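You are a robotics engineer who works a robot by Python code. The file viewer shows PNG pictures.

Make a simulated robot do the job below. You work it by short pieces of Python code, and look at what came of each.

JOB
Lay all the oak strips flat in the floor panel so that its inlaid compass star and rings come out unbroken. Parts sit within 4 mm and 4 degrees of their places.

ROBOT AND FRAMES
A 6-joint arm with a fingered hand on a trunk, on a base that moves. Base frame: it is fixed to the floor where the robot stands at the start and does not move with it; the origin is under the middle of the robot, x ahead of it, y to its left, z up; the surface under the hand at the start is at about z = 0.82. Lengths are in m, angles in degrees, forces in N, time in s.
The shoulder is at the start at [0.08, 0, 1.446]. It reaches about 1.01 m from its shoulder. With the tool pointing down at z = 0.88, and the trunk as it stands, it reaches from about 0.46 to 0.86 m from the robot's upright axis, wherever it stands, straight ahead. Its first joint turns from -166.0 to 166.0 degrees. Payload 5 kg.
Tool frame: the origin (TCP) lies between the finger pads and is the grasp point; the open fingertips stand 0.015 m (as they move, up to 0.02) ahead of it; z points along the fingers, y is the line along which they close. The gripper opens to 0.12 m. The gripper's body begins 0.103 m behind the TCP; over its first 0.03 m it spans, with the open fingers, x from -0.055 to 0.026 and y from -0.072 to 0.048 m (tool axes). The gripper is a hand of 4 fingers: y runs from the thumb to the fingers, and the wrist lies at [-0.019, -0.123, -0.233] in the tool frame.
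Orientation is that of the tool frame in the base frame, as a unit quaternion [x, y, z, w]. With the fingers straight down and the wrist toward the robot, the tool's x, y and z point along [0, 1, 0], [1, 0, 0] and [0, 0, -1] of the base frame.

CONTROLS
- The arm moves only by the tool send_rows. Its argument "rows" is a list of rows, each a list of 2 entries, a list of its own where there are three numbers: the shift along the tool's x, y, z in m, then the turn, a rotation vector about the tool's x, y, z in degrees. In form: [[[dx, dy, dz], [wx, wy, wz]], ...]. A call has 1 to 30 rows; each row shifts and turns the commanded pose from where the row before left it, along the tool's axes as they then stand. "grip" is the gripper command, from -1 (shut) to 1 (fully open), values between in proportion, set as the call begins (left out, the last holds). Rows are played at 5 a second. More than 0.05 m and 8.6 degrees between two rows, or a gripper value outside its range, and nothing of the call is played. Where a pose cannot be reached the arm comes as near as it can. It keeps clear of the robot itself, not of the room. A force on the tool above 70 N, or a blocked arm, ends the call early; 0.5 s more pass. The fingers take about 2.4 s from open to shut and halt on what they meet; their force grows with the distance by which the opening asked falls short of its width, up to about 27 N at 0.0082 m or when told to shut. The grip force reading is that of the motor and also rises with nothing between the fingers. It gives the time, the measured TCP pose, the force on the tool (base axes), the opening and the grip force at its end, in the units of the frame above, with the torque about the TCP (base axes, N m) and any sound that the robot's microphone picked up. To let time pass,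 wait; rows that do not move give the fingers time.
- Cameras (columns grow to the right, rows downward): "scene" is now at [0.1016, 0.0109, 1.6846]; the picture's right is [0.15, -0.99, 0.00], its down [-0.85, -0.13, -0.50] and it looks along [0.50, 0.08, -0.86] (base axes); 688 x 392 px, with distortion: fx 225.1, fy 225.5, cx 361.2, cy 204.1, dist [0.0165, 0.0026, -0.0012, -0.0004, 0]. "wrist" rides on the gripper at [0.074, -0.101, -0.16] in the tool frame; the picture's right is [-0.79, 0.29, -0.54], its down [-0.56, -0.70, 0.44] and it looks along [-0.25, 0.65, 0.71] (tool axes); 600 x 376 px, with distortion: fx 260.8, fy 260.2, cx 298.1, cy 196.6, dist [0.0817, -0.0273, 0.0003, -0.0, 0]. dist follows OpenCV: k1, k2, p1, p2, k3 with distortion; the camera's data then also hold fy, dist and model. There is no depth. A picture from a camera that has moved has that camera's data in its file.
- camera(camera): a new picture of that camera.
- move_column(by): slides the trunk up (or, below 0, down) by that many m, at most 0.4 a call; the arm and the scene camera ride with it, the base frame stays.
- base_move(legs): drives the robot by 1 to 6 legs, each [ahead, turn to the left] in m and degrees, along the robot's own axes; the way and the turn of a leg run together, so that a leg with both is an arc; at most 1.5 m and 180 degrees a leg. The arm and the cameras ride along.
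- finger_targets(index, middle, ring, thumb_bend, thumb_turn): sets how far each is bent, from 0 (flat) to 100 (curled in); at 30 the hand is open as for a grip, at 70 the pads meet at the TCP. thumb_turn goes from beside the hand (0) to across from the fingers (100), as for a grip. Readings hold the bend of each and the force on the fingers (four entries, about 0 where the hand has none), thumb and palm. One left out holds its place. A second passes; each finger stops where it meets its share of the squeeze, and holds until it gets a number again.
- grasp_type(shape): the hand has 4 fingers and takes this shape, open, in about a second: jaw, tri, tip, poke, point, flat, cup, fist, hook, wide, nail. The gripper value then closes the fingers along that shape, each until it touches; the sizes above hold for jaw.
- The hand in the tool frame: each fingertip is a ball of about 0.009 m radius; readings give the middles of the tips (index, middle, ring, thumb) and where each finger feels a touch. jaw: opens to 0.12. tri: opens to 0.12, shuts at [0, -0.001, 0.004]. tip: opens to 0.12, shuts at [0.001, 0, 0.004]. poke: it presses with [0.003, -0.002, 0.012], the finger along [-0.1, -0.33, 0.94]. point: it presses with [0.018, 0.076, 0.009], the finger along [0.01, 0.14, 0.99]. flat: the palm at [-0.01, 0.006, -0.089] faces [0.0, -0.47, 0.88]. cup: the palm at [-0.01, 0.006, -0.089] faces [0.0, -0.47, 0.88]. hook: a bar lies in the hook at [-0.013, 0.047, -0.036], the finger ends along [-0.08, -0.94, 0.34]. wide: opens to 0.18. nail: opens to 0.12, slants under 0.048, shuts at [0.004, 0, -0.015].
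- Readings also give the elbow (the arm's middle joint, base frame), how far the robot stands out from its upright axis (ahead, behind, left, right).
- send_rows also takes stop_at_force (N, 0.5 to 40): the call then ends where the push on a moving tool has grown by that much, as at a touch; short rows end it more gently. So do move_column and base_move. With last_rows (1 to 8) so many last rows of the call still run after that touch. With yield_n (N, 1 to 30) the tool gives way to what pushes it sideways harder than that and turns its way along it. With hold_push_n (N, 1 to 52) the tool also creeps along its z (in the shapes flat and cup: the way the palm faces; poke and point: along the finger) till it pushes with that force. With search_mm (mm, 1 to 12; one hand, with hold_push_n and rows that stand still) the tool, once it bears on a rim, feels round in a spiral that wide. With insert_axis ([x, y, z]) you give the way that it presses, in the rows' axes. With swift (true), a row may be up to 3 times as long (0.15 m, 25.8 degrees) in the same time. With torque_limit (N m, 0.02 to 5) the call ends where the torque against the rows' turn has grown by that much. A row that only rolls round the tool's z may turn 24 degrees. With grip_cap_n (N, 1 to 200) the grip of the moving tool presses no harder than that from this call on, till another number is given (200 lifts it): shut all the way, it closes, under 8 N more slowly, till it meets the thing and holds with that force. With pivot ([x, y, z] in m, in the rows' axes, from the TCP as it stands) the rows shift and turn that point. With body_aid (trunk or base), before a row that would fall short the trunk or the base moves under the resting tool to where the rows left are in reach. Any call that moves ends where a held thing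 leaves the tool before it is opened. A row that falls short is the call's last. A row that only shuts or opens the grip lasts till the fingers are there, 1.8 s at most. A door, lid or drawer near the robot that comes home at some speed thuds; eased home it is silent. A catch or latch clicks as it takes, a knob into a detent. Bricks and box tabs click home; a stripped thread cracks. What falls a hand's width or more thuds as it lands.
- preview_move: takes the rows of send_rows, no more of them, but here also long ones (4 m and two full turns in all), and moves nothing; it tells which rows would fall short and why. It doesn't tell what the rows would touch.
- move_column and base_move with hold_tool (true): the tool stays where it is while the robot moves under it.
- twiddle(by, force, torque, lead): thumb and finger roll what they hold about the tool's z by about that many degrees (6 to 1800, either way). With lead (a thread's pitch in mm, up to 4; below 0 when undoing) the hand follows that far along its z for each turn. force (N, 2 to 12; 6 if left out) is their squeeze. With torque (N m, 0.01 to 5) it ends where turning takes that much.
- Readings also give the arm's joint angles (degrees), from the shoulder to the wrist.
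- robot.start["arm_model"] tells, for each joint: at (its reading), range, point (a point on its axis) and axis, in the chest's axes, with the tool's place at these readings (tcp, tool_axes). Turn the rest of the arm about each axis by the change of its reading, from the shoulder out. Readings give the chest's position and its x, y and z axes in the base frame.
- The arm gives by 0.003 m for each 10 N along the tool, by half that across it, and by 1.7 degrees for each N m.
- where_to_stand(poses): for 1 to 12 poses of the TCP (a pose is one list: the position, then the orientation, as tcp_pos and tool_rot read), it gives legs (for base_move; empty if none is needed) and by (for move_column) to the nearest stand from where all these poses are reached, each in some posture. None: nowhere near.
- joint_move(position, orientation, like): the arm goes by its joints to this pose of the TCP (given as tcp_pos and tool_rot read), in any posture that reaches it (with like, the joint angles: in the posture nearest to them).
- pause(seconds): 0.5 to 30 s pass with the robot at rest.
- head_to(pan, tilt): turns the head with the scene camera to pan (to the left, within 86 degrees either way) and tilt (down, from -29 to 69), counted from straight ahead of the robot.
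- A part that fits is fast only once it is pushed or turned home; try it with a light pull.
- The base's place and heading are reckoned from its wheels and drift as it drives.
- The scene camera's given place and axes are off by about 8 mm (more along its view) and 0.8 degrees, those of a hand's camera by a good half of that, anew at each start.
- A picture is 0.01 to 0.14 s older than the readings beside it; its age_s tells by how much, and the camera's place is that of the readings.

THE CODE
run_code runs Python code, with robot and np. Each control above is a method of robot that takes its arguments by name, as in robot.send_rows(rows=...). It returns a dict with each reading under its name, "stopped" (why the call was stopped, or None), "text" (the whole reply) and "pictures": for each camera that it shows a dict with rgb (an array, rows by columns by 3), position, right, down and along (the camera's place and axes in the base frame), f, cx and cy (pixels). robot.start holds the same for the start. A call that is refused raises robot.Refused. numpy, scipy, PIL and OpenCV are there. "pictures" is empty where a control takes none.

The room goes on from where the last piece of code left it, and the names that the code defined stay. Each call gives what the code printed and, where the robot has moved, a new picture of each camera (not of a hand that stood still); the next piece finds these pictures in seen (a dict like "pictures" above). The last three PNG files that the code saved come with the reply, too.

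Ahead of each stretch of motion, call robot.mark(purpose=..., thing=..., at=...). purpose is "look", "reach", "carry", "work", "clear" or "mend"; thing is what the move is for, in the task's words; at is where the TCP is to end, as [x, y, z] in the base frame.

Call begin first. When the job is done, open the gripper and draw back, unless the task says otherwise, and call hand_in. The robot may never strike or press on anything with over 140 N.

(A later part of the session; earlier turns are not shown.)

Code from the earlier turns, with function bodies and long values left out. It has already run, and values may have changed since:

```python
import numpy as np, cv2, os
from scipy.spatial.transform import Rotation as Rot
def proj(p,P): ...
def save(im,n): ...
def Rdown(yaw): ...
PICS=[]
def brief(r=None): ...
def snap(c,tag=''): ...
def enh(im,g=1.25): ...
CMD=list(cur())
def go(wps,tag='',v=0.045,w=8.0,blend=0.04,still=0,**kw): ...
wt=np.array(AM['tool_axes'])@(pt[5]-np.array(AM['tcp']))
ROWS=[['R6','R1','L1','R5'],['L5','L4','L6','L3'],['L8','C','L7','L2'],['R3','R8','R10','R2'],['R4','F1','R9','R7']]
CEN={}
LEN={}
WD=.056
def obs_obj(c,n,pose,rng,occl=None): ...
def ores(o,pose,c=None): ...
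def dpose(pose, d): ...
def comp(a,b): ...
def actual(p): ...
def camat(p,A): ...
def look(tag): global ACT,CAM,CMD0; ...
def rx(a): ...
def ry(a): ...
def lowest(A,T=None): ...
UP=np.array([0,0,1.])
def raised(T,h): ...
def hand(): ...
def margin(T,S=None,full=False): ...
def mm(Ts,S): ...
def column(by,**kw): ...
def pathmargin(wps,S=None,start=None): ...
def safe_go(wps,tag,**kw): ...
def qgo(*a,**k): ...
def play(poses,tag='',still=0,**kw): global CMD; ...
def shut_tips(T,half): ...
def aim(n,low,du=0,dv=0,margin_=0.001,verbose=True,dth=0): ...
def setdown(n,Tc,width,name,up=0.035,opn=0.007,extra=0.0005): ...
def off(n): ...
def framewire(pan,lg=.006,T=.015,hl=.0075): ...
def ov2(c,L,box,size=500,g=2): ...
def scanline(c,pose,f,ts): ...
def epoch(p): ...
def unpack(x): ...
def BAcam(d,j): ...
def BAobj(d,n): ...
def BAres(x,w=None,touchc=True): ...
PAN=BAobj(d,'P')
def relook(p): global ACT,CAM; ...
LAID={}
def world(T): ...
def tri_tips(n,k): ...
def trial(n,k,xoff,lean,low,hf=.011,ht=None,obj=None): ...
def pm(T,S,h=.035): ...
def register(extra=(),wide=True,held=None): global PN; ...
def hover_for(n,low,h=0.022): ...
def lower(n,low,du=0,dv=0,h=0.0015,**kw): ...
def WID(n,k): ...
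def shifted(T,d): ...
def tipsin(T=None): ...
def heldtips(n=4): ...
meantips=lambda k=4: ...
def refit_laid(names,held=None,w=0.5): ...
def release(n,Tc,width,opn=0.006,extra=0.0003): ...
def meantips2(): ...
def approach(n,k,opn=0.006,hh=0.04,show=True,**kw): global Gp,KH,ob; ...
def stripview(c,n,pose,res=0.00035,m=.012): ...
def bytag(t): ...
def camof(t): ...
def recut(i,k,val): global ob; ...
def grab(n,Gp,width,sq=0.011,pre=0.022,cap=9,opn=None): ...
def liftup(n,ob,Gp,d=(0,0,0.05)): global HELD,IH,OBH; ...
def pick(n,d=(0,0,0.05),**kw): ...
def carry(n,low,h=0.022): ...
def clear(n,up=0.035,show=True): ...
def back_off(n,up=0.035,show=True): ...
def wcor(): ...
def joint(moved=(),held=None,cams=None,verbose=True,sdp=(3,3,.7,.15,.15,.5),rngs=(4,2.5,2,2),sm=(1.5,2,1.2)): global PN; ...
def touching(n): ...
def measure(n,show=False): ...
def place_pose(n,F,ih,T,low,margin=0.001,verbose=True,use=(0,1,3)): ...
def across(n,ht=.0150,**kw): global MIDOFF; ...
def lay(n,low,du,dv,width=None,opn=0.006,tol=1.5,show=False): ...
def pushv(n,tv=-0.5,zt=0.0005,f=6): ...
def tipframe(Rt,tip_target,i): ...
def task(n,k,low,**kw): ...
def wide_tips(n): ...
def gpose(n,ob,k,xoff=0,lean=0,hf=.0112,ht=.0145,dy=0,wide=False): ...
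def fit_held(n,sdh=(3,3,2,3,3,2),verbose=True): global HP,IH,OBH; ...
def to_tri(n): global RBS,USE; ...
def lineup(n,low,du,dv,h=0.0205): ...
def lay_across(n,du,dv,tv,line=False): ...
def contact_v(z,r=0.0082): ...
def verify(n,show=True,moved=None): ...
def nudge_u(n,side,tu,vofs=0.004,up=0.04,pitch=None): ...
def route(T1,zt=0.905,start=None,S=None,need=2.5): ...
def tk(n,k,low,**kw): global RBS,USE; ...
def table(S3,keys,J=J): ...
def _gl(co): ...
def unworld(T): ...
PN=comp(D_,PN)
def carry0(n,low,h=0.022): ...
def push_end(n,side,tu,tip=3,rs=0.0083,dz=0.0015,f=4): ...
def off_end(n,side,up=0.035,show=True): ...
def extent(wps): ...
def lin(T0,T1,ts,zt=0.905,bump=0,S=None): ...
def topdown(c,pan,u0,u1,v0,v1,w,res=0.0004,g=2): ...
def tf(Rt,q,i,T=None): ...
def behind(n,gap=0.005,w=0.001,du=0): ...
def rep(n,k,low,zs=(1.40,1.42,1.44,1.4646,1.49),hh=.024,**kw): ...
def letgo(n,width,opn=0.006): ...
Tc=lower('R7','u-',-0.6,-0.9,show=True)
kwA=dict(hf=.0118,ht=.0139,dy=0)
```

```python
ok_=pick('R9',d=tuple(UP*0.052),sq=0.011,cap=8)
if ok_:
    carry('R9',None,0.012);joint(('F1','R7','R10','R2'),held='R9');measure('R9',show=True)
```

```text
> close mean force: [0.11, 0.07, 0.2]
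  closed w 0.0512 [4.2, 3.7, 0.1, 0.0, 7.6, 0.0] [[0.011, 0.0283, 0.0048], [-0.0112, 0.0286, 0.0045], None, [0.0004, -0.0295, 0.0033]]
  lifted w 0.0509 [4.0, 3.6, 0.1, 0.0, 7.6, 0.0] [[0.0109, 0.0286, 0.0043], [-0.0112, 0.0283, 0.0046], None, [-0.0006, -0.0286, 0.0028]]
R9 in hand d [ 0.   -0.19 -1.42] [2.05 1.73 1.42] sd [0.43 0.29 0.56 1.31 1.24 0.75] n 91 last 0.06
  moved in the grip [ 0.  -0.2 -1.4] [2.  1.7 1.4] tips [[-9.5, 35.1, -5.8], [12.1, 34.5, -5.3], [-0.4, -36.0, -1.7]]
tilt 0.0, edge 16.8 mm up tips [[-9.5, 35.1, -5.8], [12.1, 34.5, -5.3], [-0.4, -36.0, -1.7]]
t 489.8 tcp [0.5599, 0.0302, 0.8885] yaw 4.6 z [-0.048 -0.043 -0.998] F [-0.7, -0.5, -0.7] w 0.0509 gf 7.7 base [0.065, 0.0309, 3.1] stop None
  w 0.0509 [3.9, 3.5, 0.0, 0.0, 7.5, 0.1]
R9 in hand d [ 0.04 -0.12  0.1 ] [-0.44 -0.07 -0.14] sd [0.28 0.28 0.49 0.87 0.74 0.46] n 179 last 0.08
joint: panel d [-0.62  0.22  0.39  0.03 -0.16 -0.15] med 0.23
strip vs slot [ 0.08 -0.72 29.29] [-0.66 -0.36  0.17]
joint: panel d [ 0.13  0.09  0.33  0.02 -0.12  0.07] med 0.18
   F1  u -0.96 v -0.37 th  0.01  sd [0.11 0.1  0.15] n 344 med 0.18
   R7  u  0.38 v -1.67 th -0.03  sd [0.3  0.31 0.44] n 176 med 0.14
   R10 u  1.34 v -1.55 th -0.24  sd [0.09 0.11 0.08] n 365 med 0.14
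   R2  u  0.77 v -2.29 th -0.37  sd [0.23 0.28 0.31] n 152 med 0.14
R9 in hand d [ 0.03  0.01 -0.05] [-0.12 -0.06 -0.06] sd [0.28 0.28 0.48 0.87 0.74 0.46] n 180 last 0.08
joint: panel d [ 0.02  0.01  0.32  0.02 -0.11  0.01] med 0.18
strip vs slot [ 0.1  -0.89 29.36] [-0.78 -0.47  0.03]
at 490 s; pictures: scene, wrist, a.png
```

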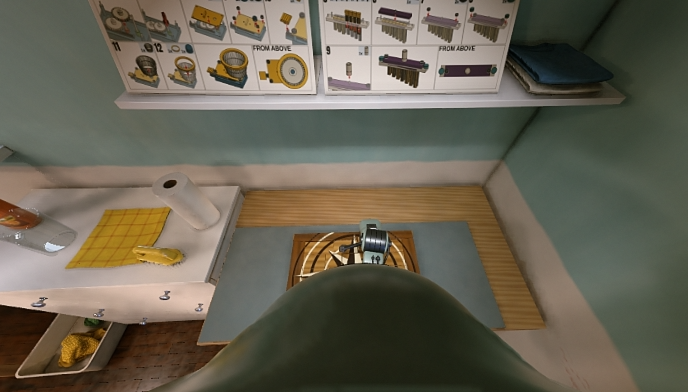

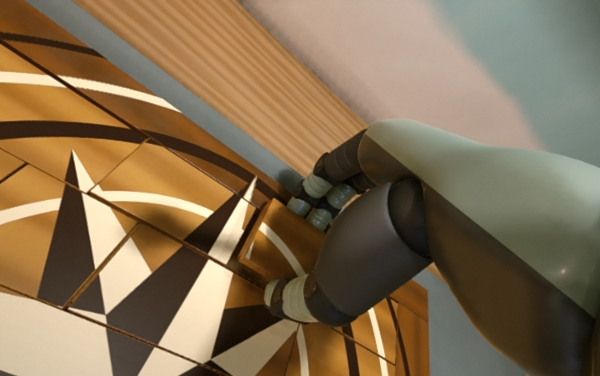

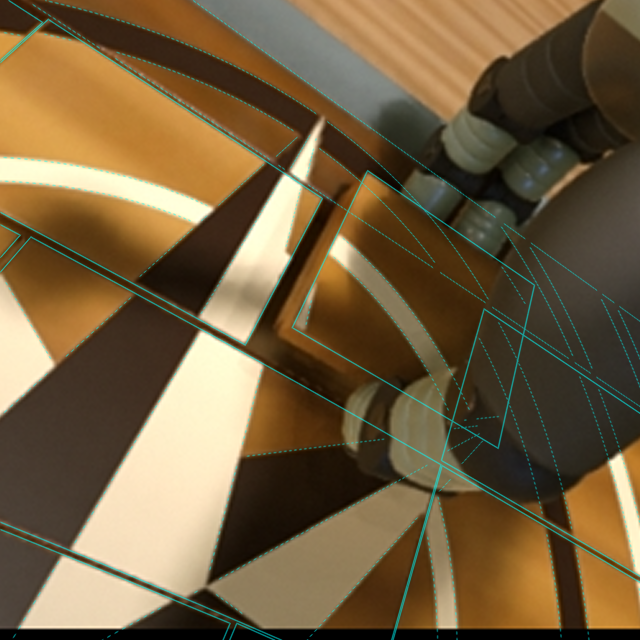

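```python
Tc=lower('R9',None,-0.15,-0.5,h=0.0025,show=True);hand()
```

```text
tilt 0.0, edge 16.6 mm up tips [[-9.9, 34.8, -5.6], [11.9, 34.7, -5.0], [-0.3, -36.1, -2.1]]
  to go (u,v,w) [ -0.25   0.39 -12.77] [ 0.78  0.47 -0.03]
t 491.0 tcp [0.5607, 0.0307, 0.8799] yaw 4.6 z [-0.028 -0.031 -0.999] F [-0.5, 0.3, -0.7] w 0.0509 gf 8.4 base [0.065, 0.0309, 3.1] stop None
R9 in hand d [ 0.07 -0.02 -0.07] [-0.46 -0.15 -0.19] sd [0.24 0.28 0.46 0.76 0.63 0.4 ] n 276 last 0.07
joint: panel d [-0.02  0.08 -0.07  0.03 -0.1  -0.06] med 0.18
strip vs slot [ 0.81  0.22 20.01] [-0.08 -0.08 -0.16]
tilt 0.0, edge 16.4 mm up tips [[-10.4, 34.1, -5.4], [11.7, 34.8, -4.7], [-0.2, -36.4, -2.4]]
  to go (u,v,w) [-0.96 -0.72 -3.61] [0.08 0.08 0.16]
  w 0.0509 gf 8.4 ff [3.9, 3.6, 0.1, 0.0, 7.5, 0.0] bend [53.0, 53.0, 100.0, 53.0, 100.0] 
  tips [[0.011, 0.0337, 0.005], [-0.0111, 0.0348, 0.0048], [-0.0326, -0.0061, -0.0768], [-0.0005, -0.0367, 0.0044]] 
  touch [[0.0114, 0.0284, 0.0052], [-0.0119, 0.0277, 0.0053], None, [-0.0002, -0.0286, 0.002]] F [-0.5, 0.3, -0.7]
at 491 s; pictures: scene, wrist, a.png
```

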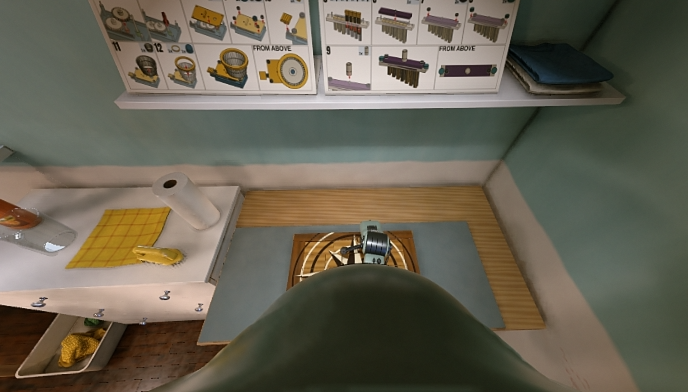

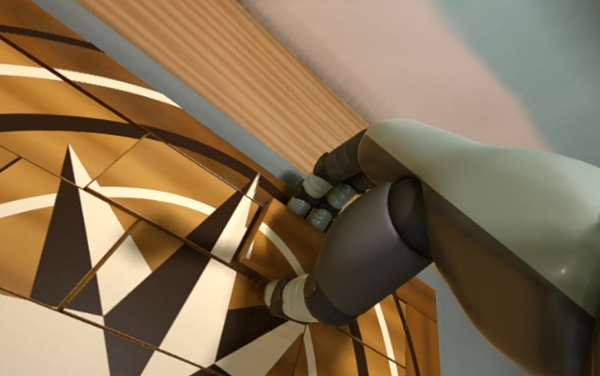

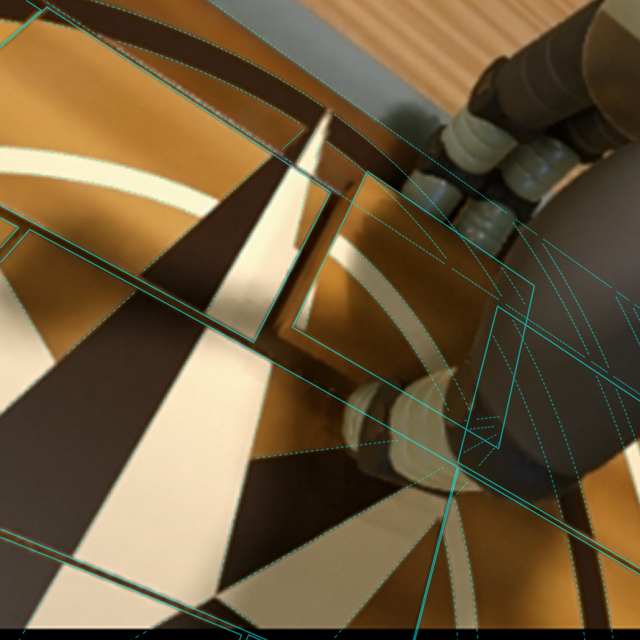

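```python
r=play([raised(Tc,0.0028),raised(Tc,0.0012),raised(Tc,-0.0004)],'set',stop_at_force=3.5);brief();look('setR9');measure('R9');hand()
```

```text
> set stopped in row 3: the force on the tool changed by as much as was asked; the commanded pose now lies on the row's line, as far along as the tool got
t 492.4 tcp [0.5603, 0.0301, 0.8769] yaw 4.8 z [-0.027 -0.032 -0.999] F [0.6, 0.3, -0.2] w 0.0509 gf 8.2 base [0.065, 0.0309, 3.1] stop stopped in row 3: the force on the tool changed by as much as was asked; the commanded pose now lies on the row's line, as far along as the tool got
  (shifted in the grip) R9 in hand d [ 0.08 -0.22 -0.  ] [-0.24  0.2  -0.13] sd [0.33 0.28 0.52 0.99 0.87 0.54] n 94 last 0.08
joint: panel d [ 0.73  0.14 -0.25  0.02 -0.15  0.1 ] med 0.19
strip vs slot [ 0.   -0.61 17.6 ] [-0.22  0.15 -0.3 ]
  w 0.0509 gf 8.2 ff [5.3, 3.6, 0.0, 0.0, 7.7, 0.0] bend [53.0, 53.0, 100.0, 53.0, 100.0] 
  tips [[0.011, 0.0337, 0.005], [-0.0106, 0.0342, 0.0051], [-0.0326, -0.0061, -0.0768], [-0.0005, -0.0367, 0.0044]] 
  touch [[0.0132, 0.0289, 0.0072], [-0.0109, 0.0272, 0.0048], None, [-0.0005, -0.0295, 0.0041]] F [0.6, 0.3, -0.2]
at 492 s; pictures: scene, wrist
```

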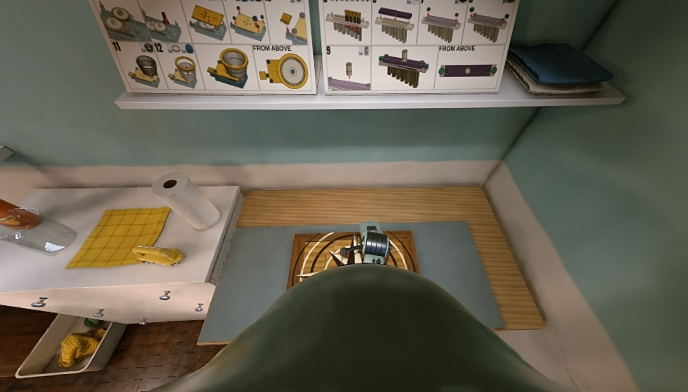

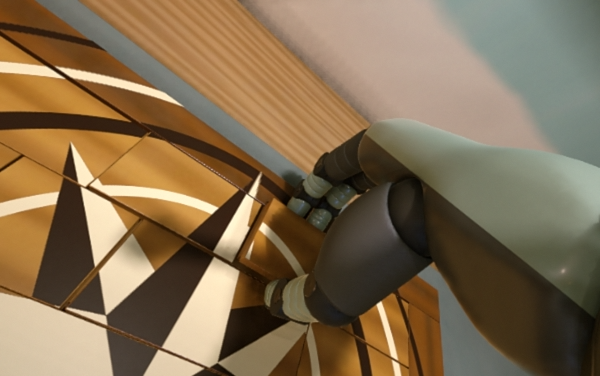

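```python
letgo('R9',WD)
```

```text
> open mean force: [-0.43, -0.18, 1.03]
  w 0.0639 [1.0, 0.0, 0.0, 0.0, 0.0, 0.0] [[0.017, 0.0442, 0.0148], None, None, None]
  free fit [-0.1 -1.6  0.3] [-0.1  0.5  0.1] 135 138
   R9 0.1 -1.4 -0.1
   flatness: w 0.5(2.3) roll -0.1(1.2) pitch 0.5(1.0) med 0.10 n 135/138
at 494 s; pictures: scene, wrist, a.png
```

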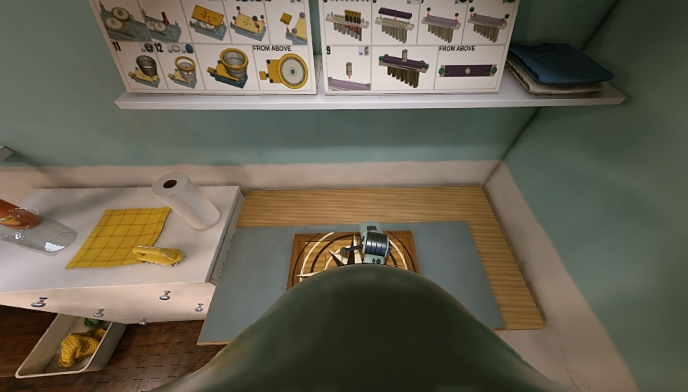

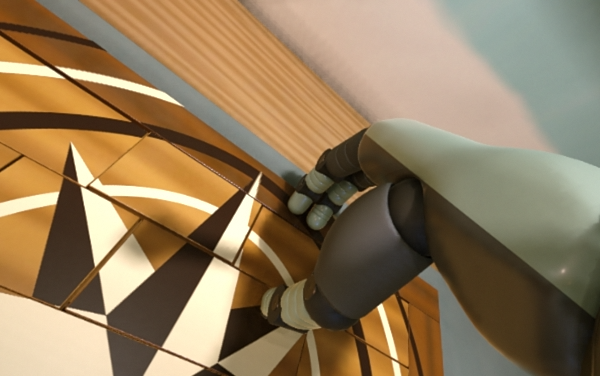

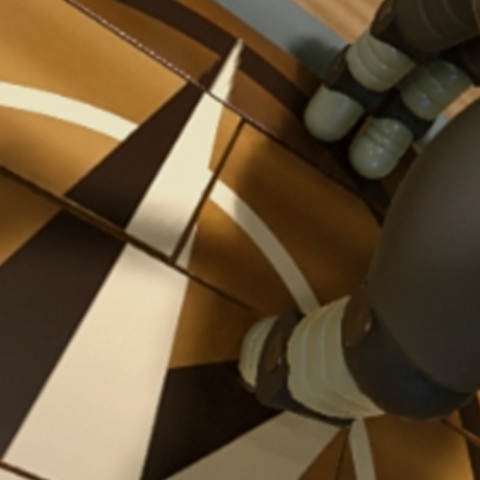

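```python
p_=PICS[-1] if PICS[-1]['cam']=='wrist' else PICS[-2]
U_,V_=np.meshgrid(np.linspace(-.24,.24,13),np.linspace(-.17,.17,9));Pg_=PN[0]+np.c_[U_.ravel(),V_.ravel(),0*U_.ravel()]@PN[1].T
poly_=np.array([[285,195],[315,150],[372,115],[600,150],[600,376],[470,376],[430,275],[345,340],[290,340],[255,305],[262,275],[300,262],[315,235]],np.int32)
msk_=np.zeros((376,600),np.uint8);cv2.fillPoly(msk_,[poly_],1);msk_=cv2.dilate(msk_,np.ones((15,15),np.uint8))
res_=[]
for u_ in np.arange(.05,.36,.05):
  for v_ in np.arange(-.05,.26,.05):
    for w_ in(.10,.14,.18,.22):
      for yw_ in(-30,-15,0,15,30,45,60):
        for pit_ in(0,15,30):
          for ln_ in(0,15):
            T_=(PN[0]+PN[1]@np.array([u_,v_,w_]),PN[1]@Rdown(90+yw_)@ry(ln_)@rx(pit_))
            uv_=proj(camat(p_,T_),Pg_);ok=(uv_[:,0]>4)&(uv_[:,0]<595)&(uv_[:,1]>4)&(uv_[:,1]<371)
            ii=np.clip(uv_,0,[599,375]).astype(int);ok&=msk_[ii[:,1],ii[:,0]]==0
            if ok.mean()>0.97: res_.append((ok.mean(),cv2.contourArea(cv2.convexHull(uv_.astype(np.float32))),u_,v_,w_,yw_,pit_,ln_,T_))
res_.sort(key=lambda a:(-round(a[0],2),-a[1]));print(len(res_))
n_=0
for a_ in res_:
    m_=margin(a_[-1],None,True)
    if m_[0]>3: print(np.round(a_[:-1],2).tolist(),m_);n_+=1
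    if n_>14: break
```

```text
6
at 494 s; pictures: none, as the robot has not moved
```

```python
U_,V_=np.meshgrid(np.linspace(-.21,.21,13),np.linspace(-.15,.15,9));Pg_=PN[0]+np.c_[U_.ravel(),V_.ravel(),0*U_.ravel()]@PN[1].T
res_=[]
for u_ in np.arange(.10,.41,.05):
  for v_ in np.arange(-.05,.26,.05):
    for w_ in(.08,.12,.16,.20):
      for yw_ in(0,20,40,60,80):
        for pit_ in(-15,0,15):
          for ln_ in(-15,0,15):
            T_=(PN[0]+PN[1]@np.array([u_,v_,w_]),PN[1]@Rdown(90+yw_)@ry(ln_)@rx(pit_))
            uv_=proj(camat(p_,T_),Pg_);ok=(uv_[:,0]>4)&(uv_[:,0]<595)&(uv_[:,1]>4)&(uv_[:,1]<371)
            ii=np.clip(uv_,0,[599,375]).astype(int);ok&=msk_[ii[:,1],ii[:,0]]==0
            if ok.mean()>0.95: res_.append((ok.mean(),cv2.contourArea(cv2.convexHull(uv_.astype(np.float32))),u_,v_,w_,yw_,pit_,ln_,T_))
res_.sort(key=lambda a:-a[1]*a[0]**8);print(len(res_))
good_=[]
for a_ in res_:
    m_=margin(a_[-1],None,True)
    if m_[0]>2.5: print(np.round(a_[:-1],2).tolist(),m_);good_.append(a_)
    if len(good_)>14: break
```

```text
244
[0.97, 33932.91, 0.4, 0.15, 0.16, 60.0, 0.0, 15.0] (np.float64(3.2), 'pitch')
at 494 s; pictures: none, as the robot has not moved
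```

```python
res_=[]
for u_ in np.arange(.15,.46,.05):
  for v_ in np.arange(-.10,.26,.05):
    for w_ in(.10,.14,.18,.22,.26):
      for yw_ in(-15,0,15,30,45,60):
        for pit_ in(-15,0,15):
          for ln_ in(-15,0,15):
            T_=(PN[0]+PN[1]@np.array([u_,v_,w_]),PN[1]@Rdown(90+yw_)@ry(ln_)@rx(pit_))
            W_=T_[0]+T_[1]@wt
            if W_[2]>1.23 and W_[0]>0.60: continue
            uv_=proj(camat(p_,T_),Pg_);ok=(uv_[:,0]>4)&(uv_[:,0]<595)&(uv_[:,1]>4)&(uv_[:,1]<371)
            ii=np.clip(uv_,0,[599,375]).astype(int);ok&=msk_[ii[:,1],ii[:,0]]==0
            if ok.mean()>0.85: res_.append((ok.mean(),cv2.contourArea(cv2.convexHull(uv_[ok].astype(np.float32))),u_,v_,w_,yw_,pit_,ln_,T_))
res_.sort(key=lambda a:-a[1]*a[0]**5);print(len(res_))
good_=[]
for a_ in res_:
    m_=margin(a_[-1],None,True)
    if m_[0]>3: print(np.round(a_[:-1],2).tolist(),m_);good_.append(a_)
    if len(good_)>14: break
```

```text
1409
[0.89, 22375.51, 0.45, 0.05, 0.1, 60.0, 0.0, 15.0] (np.float64(5.6), 'pitch')
at 494 s; pictures: none, as the robot has not moved
```

```python
res_=[]
for u_ in np.arange(.20,.46,.05):
  for v_ in np.arange(0,.26,.05):
    for w_ in(.07,.10,.13,.16):
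      for yw_ in(15,30,45,60,75):
        for pit_ in(-30,-15,0,15):
          for ln_ in(-15,0,15):
            T_=(PN[0]+PN[1]@np.array([u_,v_,w_]),PN[1]@Rdown(90+yw_)@ry(ln_)@rx(pit_))
            W_=T_[0]+T_[1]@wt
            if W_[2]>1.23 and W_[0]>0.60: continue
            uv_=proj(camat(p_,T_),Pg_);ok=(uv_[:,0]>4)&(uv_[:,0]<595)&(uv_[:,1]>4)&(uv_[:,1]<371)
            ii=np.clip(uv_,0,[599,375]).astype(int);ok&=msk_[ii[:,1],ii[:,0]]==0
            if ok.mean()>0.7: res_.append((ok.mean(),cv2.contourArea(cv2.convexHull(uv_[ok].astype(np.float32))),u_,v_,w_,yw_,pit_,ln_,T_))
res_.sort(key=lambda a:-a[1]*a[0]**3);print(len(res_))
good_=[]
for a_ in res_:
    m_=margin(a_[-1],None,True)
    if m_[0]>3: print(np.round(a_[:-1],2).tolist(),m_);good_.append(a_)
    if len(good_)>14: break
```

```text
1889
[0.79, 67549.23, 0.2, 0.0, 0.13, 45.0, -15.0, -15.0] (np.float64(3.6), 'pitch')
[0.8, 61442.32, 0.2, 0.0, 0.1, 45.0, -30.0, -15.0] (np.float64(3.3), 'pitch')
[0.76, 65547.28, 0.2, 0.0, 0.1, 45.0, -15.0, -15.0] (np.float64(6.3), 'pitch')
[0.97, 31617.71, 0.35, 0.15, 0.1, 75.0, 0.0, 15.0] (np.float64(6.2), 'pitch')
[0.93, 31668.05, 0.35, 0.1, 0.07, 60.0, -15.0, 15.0] (np.float64(4.3), 'pitch')
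[0.81, 46993.46, 0.25, 0.2, 0.07, 75.0, 0.0, 15.0] (np.float64(7.0), 'pitch')
[0.76, 55343.67, 0.2, 0.0, 0.07, 45.0, -30.0, -15.0] (np.float64(5.0), 'pitch')
[0.73, 61526.21, 0.2, 0.05, 0.1, 45.0, -15.0, 0.0] (np.float64(4.3), 'pitch')
[0.71, 65182.72, 0.2, 0.05, 0.07, 60.0, -15.0, -15.0] (np.float64(4.3), 'pitch')
[0.97, 24914.59, 0.45, 0.0, 0.07, 45.0, -15.0, 15.0] (np.float64(7.0), 'elb')
[0.84, 38620.75, 0.35, 0.15, 0.1, 60.0, 0.0, 15.0] (np.float64(4.1), 'pitch')
[0.72, 60294.25, 0.25, 0.0, 0.1, 30.0, -15.0, 0.0] (np.float64(6.6), 'pitch')
[0.78, 47178.76, 0.2, 0.25, 0.13, 75.0, 0.0, 15.0] (np.float64(3.2), 'pitch')
[0.72, 57511.96, 0.25, 0.0, 0.13, 30.0, -15.0, 0.0] (np.float64(3.8), 'pitch')
[0.76, 47750.28, 0.2, 0.2, 0.07, 75.0, -15.0, 15.0] (np.float64(6.0), 'pitch')
at 494 s; pictures: none, as the robot has not moved
```

```python
F_=good_[3][-1]
robot.mark(purpose='clear',thing='the finished floor panel',at=list(F_[0]))
up_=raised(CMD,.03);w_=[up_]+lin(up_,F_,np.linspace(0,1,7)[1:],zt=0.90,bump=0.02)
print(pathmargin(w_));extent(w_)
go([raised(CMD,.012)],'up',v=.03) if False else None
safe_go(w_,'retreat',v=.04,blend=.012,grip=1.0);brief();look('final');fin=CAM
sc=snap('scene','final')
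save(cv2.resize(enh(CAM['rgb'],1.3),None,fx=2,fy=2,interpolation=cv2.INTER_CUBIC),'a.png')
```

```text
((np.float64(0.5), 'pitch'), 9, 12)
hand max u 0.453 v 0.276 min w 0.021 | camera max u 0.439 v 0.095 | wrist max u 0.489 v 0.195 | rows 12
((np.float64(0.5), 'pitch'), 9, 12) every row is in reach
t 497.0 tcp [0.6249, -0.2623, 0.9581] yaw 81.0 z [-0.255  0.042 -0.966] F [0.5, 0.4, 0.0] w 0.1138 gf 0.1 base [0.065, 0.0309, 3.1] stop None
at 498 s; pictures: scene, wrist, a.png
```

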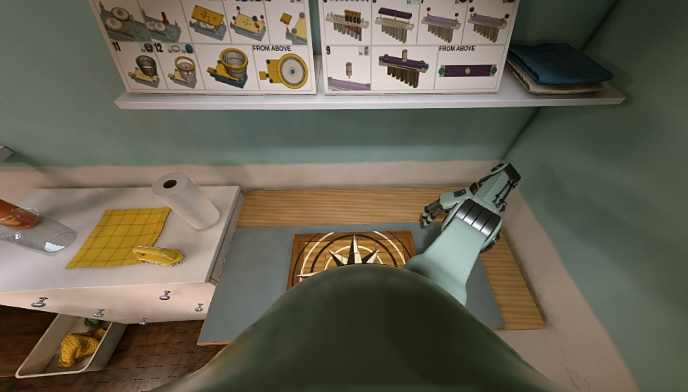

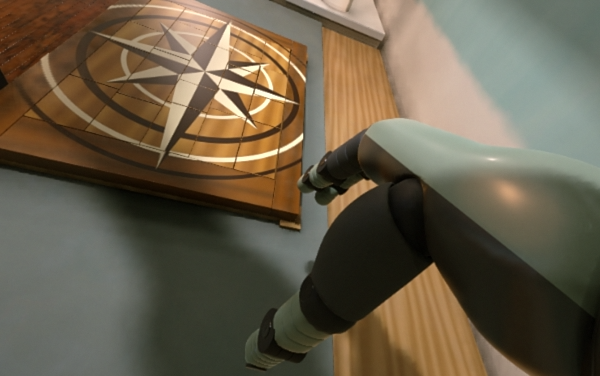

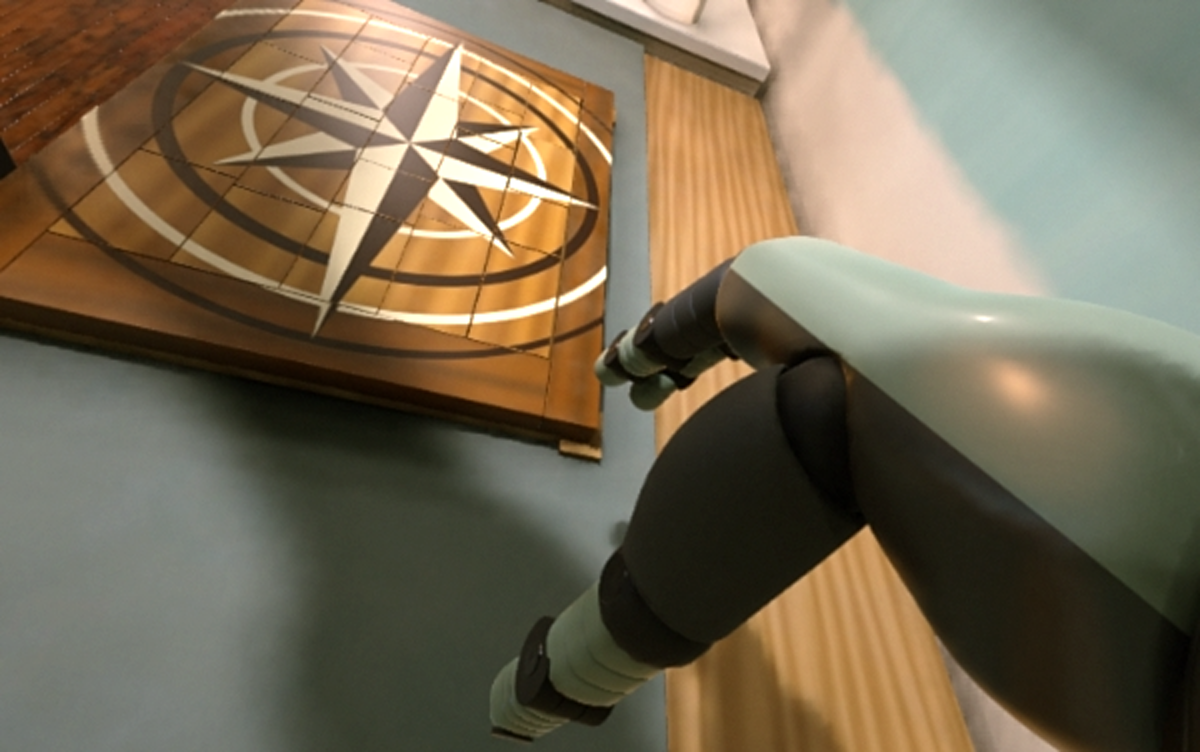

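```python
def lastcam(t): p=[p for p in PICS if p['tag']==t and p['cam']=='wrist'][-1];return camat(p,actual(p))
ALL=[n for r_ in ROWS for n in r_];R14=ALL[:16]
views=[('laidR8',R14),('openR4',R14),('laidF1',R14+['R4','F1']),('laidR7',R14+['R4','F1','R7']),('hoverR9',R14+['R4','F1','R7']),('openR9',ALL),('final',ALL)]
cams_=[lastcam(t) for t,_ in views];nc_=len(cams_);p0_=world(PAN)
def bigfit(sds):
    sd=np.r_[np.tile((3,3,1.5,.3,.3,.6),nc_),np.tile(sds,20)];x=np.zeros(len(sd))
    sp=lambda x,m:(np.zeros(3),np.eye(3)) if m=='P' else dpose(LAID[m],x[6*nc_+6*ALL.index(m):][:6])
    pp=lambda x,j,m:comp(dpose(p0_,x[6*j:6*j+6]),sp(x,m))
    for rng in(4,2.5,2,2):
        O=[(j,o) for j,c in enumerate(cams_) for m in ['P']+views[j][1] for o in [obs_obj(c,m,pp(x,j,m),rng,None)] if o is not None and len(o['q'])>8]
        w0=np.concatenate([o['w'] for j,o in O]);ix=np.cumsum([0]+[len(o['q']) for j,o in O])
        for it in range(2):
            r=np.concatenate([ores(o,pp(x,j,o['n'])) for j,o in O]);Jm=np.zeros((len(r),len(x)))
            for a,(j,o) in enumerate(O):
                for k in list(range(6*j,6*j+6))+([] if o['n']=='P' else [6*nc_+6*ALL.index(o['n'])+i for i in range(6)]):
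                    y=x.copy();y[k]+=1e-3;Jm[ix[a]:ix[a+1],k]=(ores(o,pp(y,j,o['n']))-r[ix[a]:ix[a+1]])/1e-3
            w=w0/np.sqrt(1+(r/(rng/5))**2)/0.8;Hh=(Jm*w[:,None]).T@(Jm*w[:,None])+np.diag(1/sd**2)
            x=x-np.linalg.solve(Hh,Jm.T@(r*w*w)+x/sd**2)
    Sd=np.sqrt(np.diag(np.linalg.inv(Hh)));print('median residual %.2f px'%np.median(np.abs(r)))
    for m in ALL:
        T=sp(x,m);d=(T[0]-np.r_[CEN[m],0])*1e3;a=np.degrees(Rot.from_matrix(T[1]).as_rotvec());s=Sd[6*nc_+6*ALL.index(m):][:6]
        print('%-3s u %5.1f v %5.1f |%.1f| turn %5.1f  height %5.1f(%.1f) roll %5.1f(%.1f) pitch %5.1f(%.1f)  views %d'%(m,d[0],d[1],np.hypot(d[0],d[1]),a[2],d[2],s[2],a[0],s[3],a[1],s[4],sum(o['n']==m for j,o in O)))
    return dpose(p0_,x[6*(nc_-1):6*nc_])
Pf_=bigfit((1.5,1.5,3,3,3,1.2))
save(topdown(cams_[-1],Pf_,-.26,.26,-.19,.19,0,res=.0005,g=1.3),'a.png')
```

```text
median residual 0.17 px
R6  u  -0.5 v  -0.6 |0.8| turn  -0.1  height  -0.1(0.5) roll   0.2(0.2) pitch   0.0(0.2)  views 2
R1  u  -0.4 v  -0.7 |0.9| turn  -0.6  height  -0.1(0.6) roll   0.7(0.8) pitch  -0.2(0.6)  views 2
L1  u  -0.0 v  -0.6 |0.6| turn  -0.1  height   0.0(0.9) roll   0.6(0.7) pitch   0.2(0.4)  views 1
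R5  u   0.5 v  -0.4 |0.6| turn   0.0  height  -0.1(0.2) roll   0.2(0.3) pitch   0.0(0.3)  views 3
L5  u  -0.9 v  -0.5 |1.0| turn  -0.2  height  -0.0(0.1) roll  -0.3(0.4) pitch   0.1(0.3)  views 3
L4  u  -1.2 v  -1.1 |1.6| turn  -0.4  height   0.0(0.1) roll   0.5(0.3) pitch  -0.1(0.2)  views 3
L6  u   0.3 v  -0.9 |1.0| turn   0.5  height   0.5(0.2) roll  -0.3(0.5) pitch   0.1(0.2)  views 3
L3  u  -0.0 v  -1.0 |1.0| turn   0.0  height  -0.1(0.1) roll   0.2(0.3) pitch   0.1(0.2)  views 3
L8  u  -0.1 v  -1.6 |1.6| turn  -0.1  height  -0.0(0.2) roll   0.1(0.4) pitch  -0.2(0.2)  views 4
C   u   0.0 v  -1.7 |1.7| turn  -0.0  height   0.0(0.1) roll   0.2(0.3) pitch   0.0(0.2)  views 4
L7  u   0.1 v  -1.7 |1.7| turn  -0.5  height   0.3(0.2) roll  -0.3(0.3) pitch  -0.5(0.4)  views 4
L2  u  -0.2 v  -1.7 |1.7| turn  -0.1  height   0.2(0.1) roll   0.3(0.2) pitch  -0.1(0.2)  views 4
R3  u  -0.8 v  -2.5 |2.6| turn   0.2  height  -0.0(0.1) roll   0.1(0.4) pitch  -0.1(0.3)  views 5
R8  u  -0.0 v  -2.2 |2.2| turn  -0.1  height   0.1(0.1) roll  -0.1(0.4) pitch  -0.5(0.3)  views 5
R10 u   1.1 v  -1.7 |2.0| turn  -0.2  height   0.1(0.1) roll  -0.1(0.2) pitch  -0.0(0.1)  views 6
R2  u   0.7 v  -2.5 |2.6| turn  -0.3  height   0.0(0.1) roll   0.0(0.3) pitch   0.1(0.1)  views 5
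R4  u  -0.6 v  -2.3 |2.4| turn  -0.1  height  -0.1(0.2) roll  -0.0(0.2) pitch  -0.2(0.2)  views 3
F1  u  -1.2 v  -0.5 |1.3| turn  -0.0  height   0.0(0.2) roll   0.2(0.3) pitch  -0.1(0.2)  views 3
R9  u  -0.2 v  -1.5 |1.5| turn  -0.0  height   0.1(0.3) roll  -0.1(0.6) pitch   0.1(0.7)  views 2
R7  u   0.3 v  -1.6 |1.7| turn  -0.1  height   0.0(0.1) roll  -0.0(0.2) pitch   0.0(0.1)  views 4
at 498 s; pictures: a.png
```

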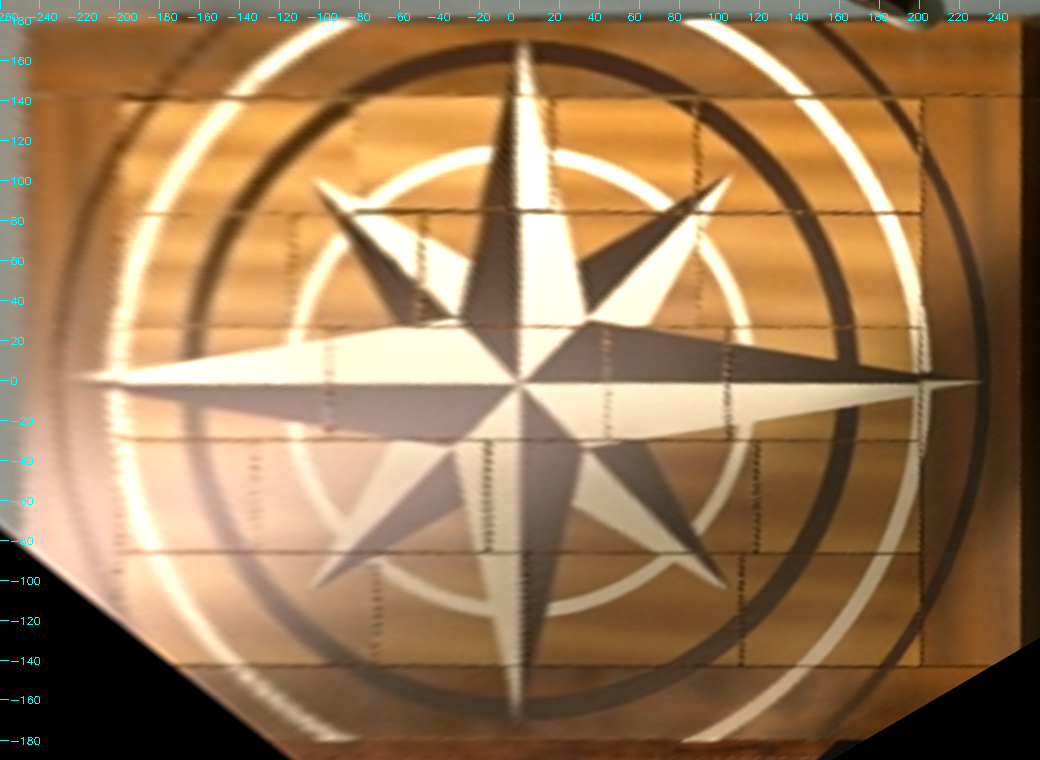

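Request:
hand_in()

```text
Handed in.
```

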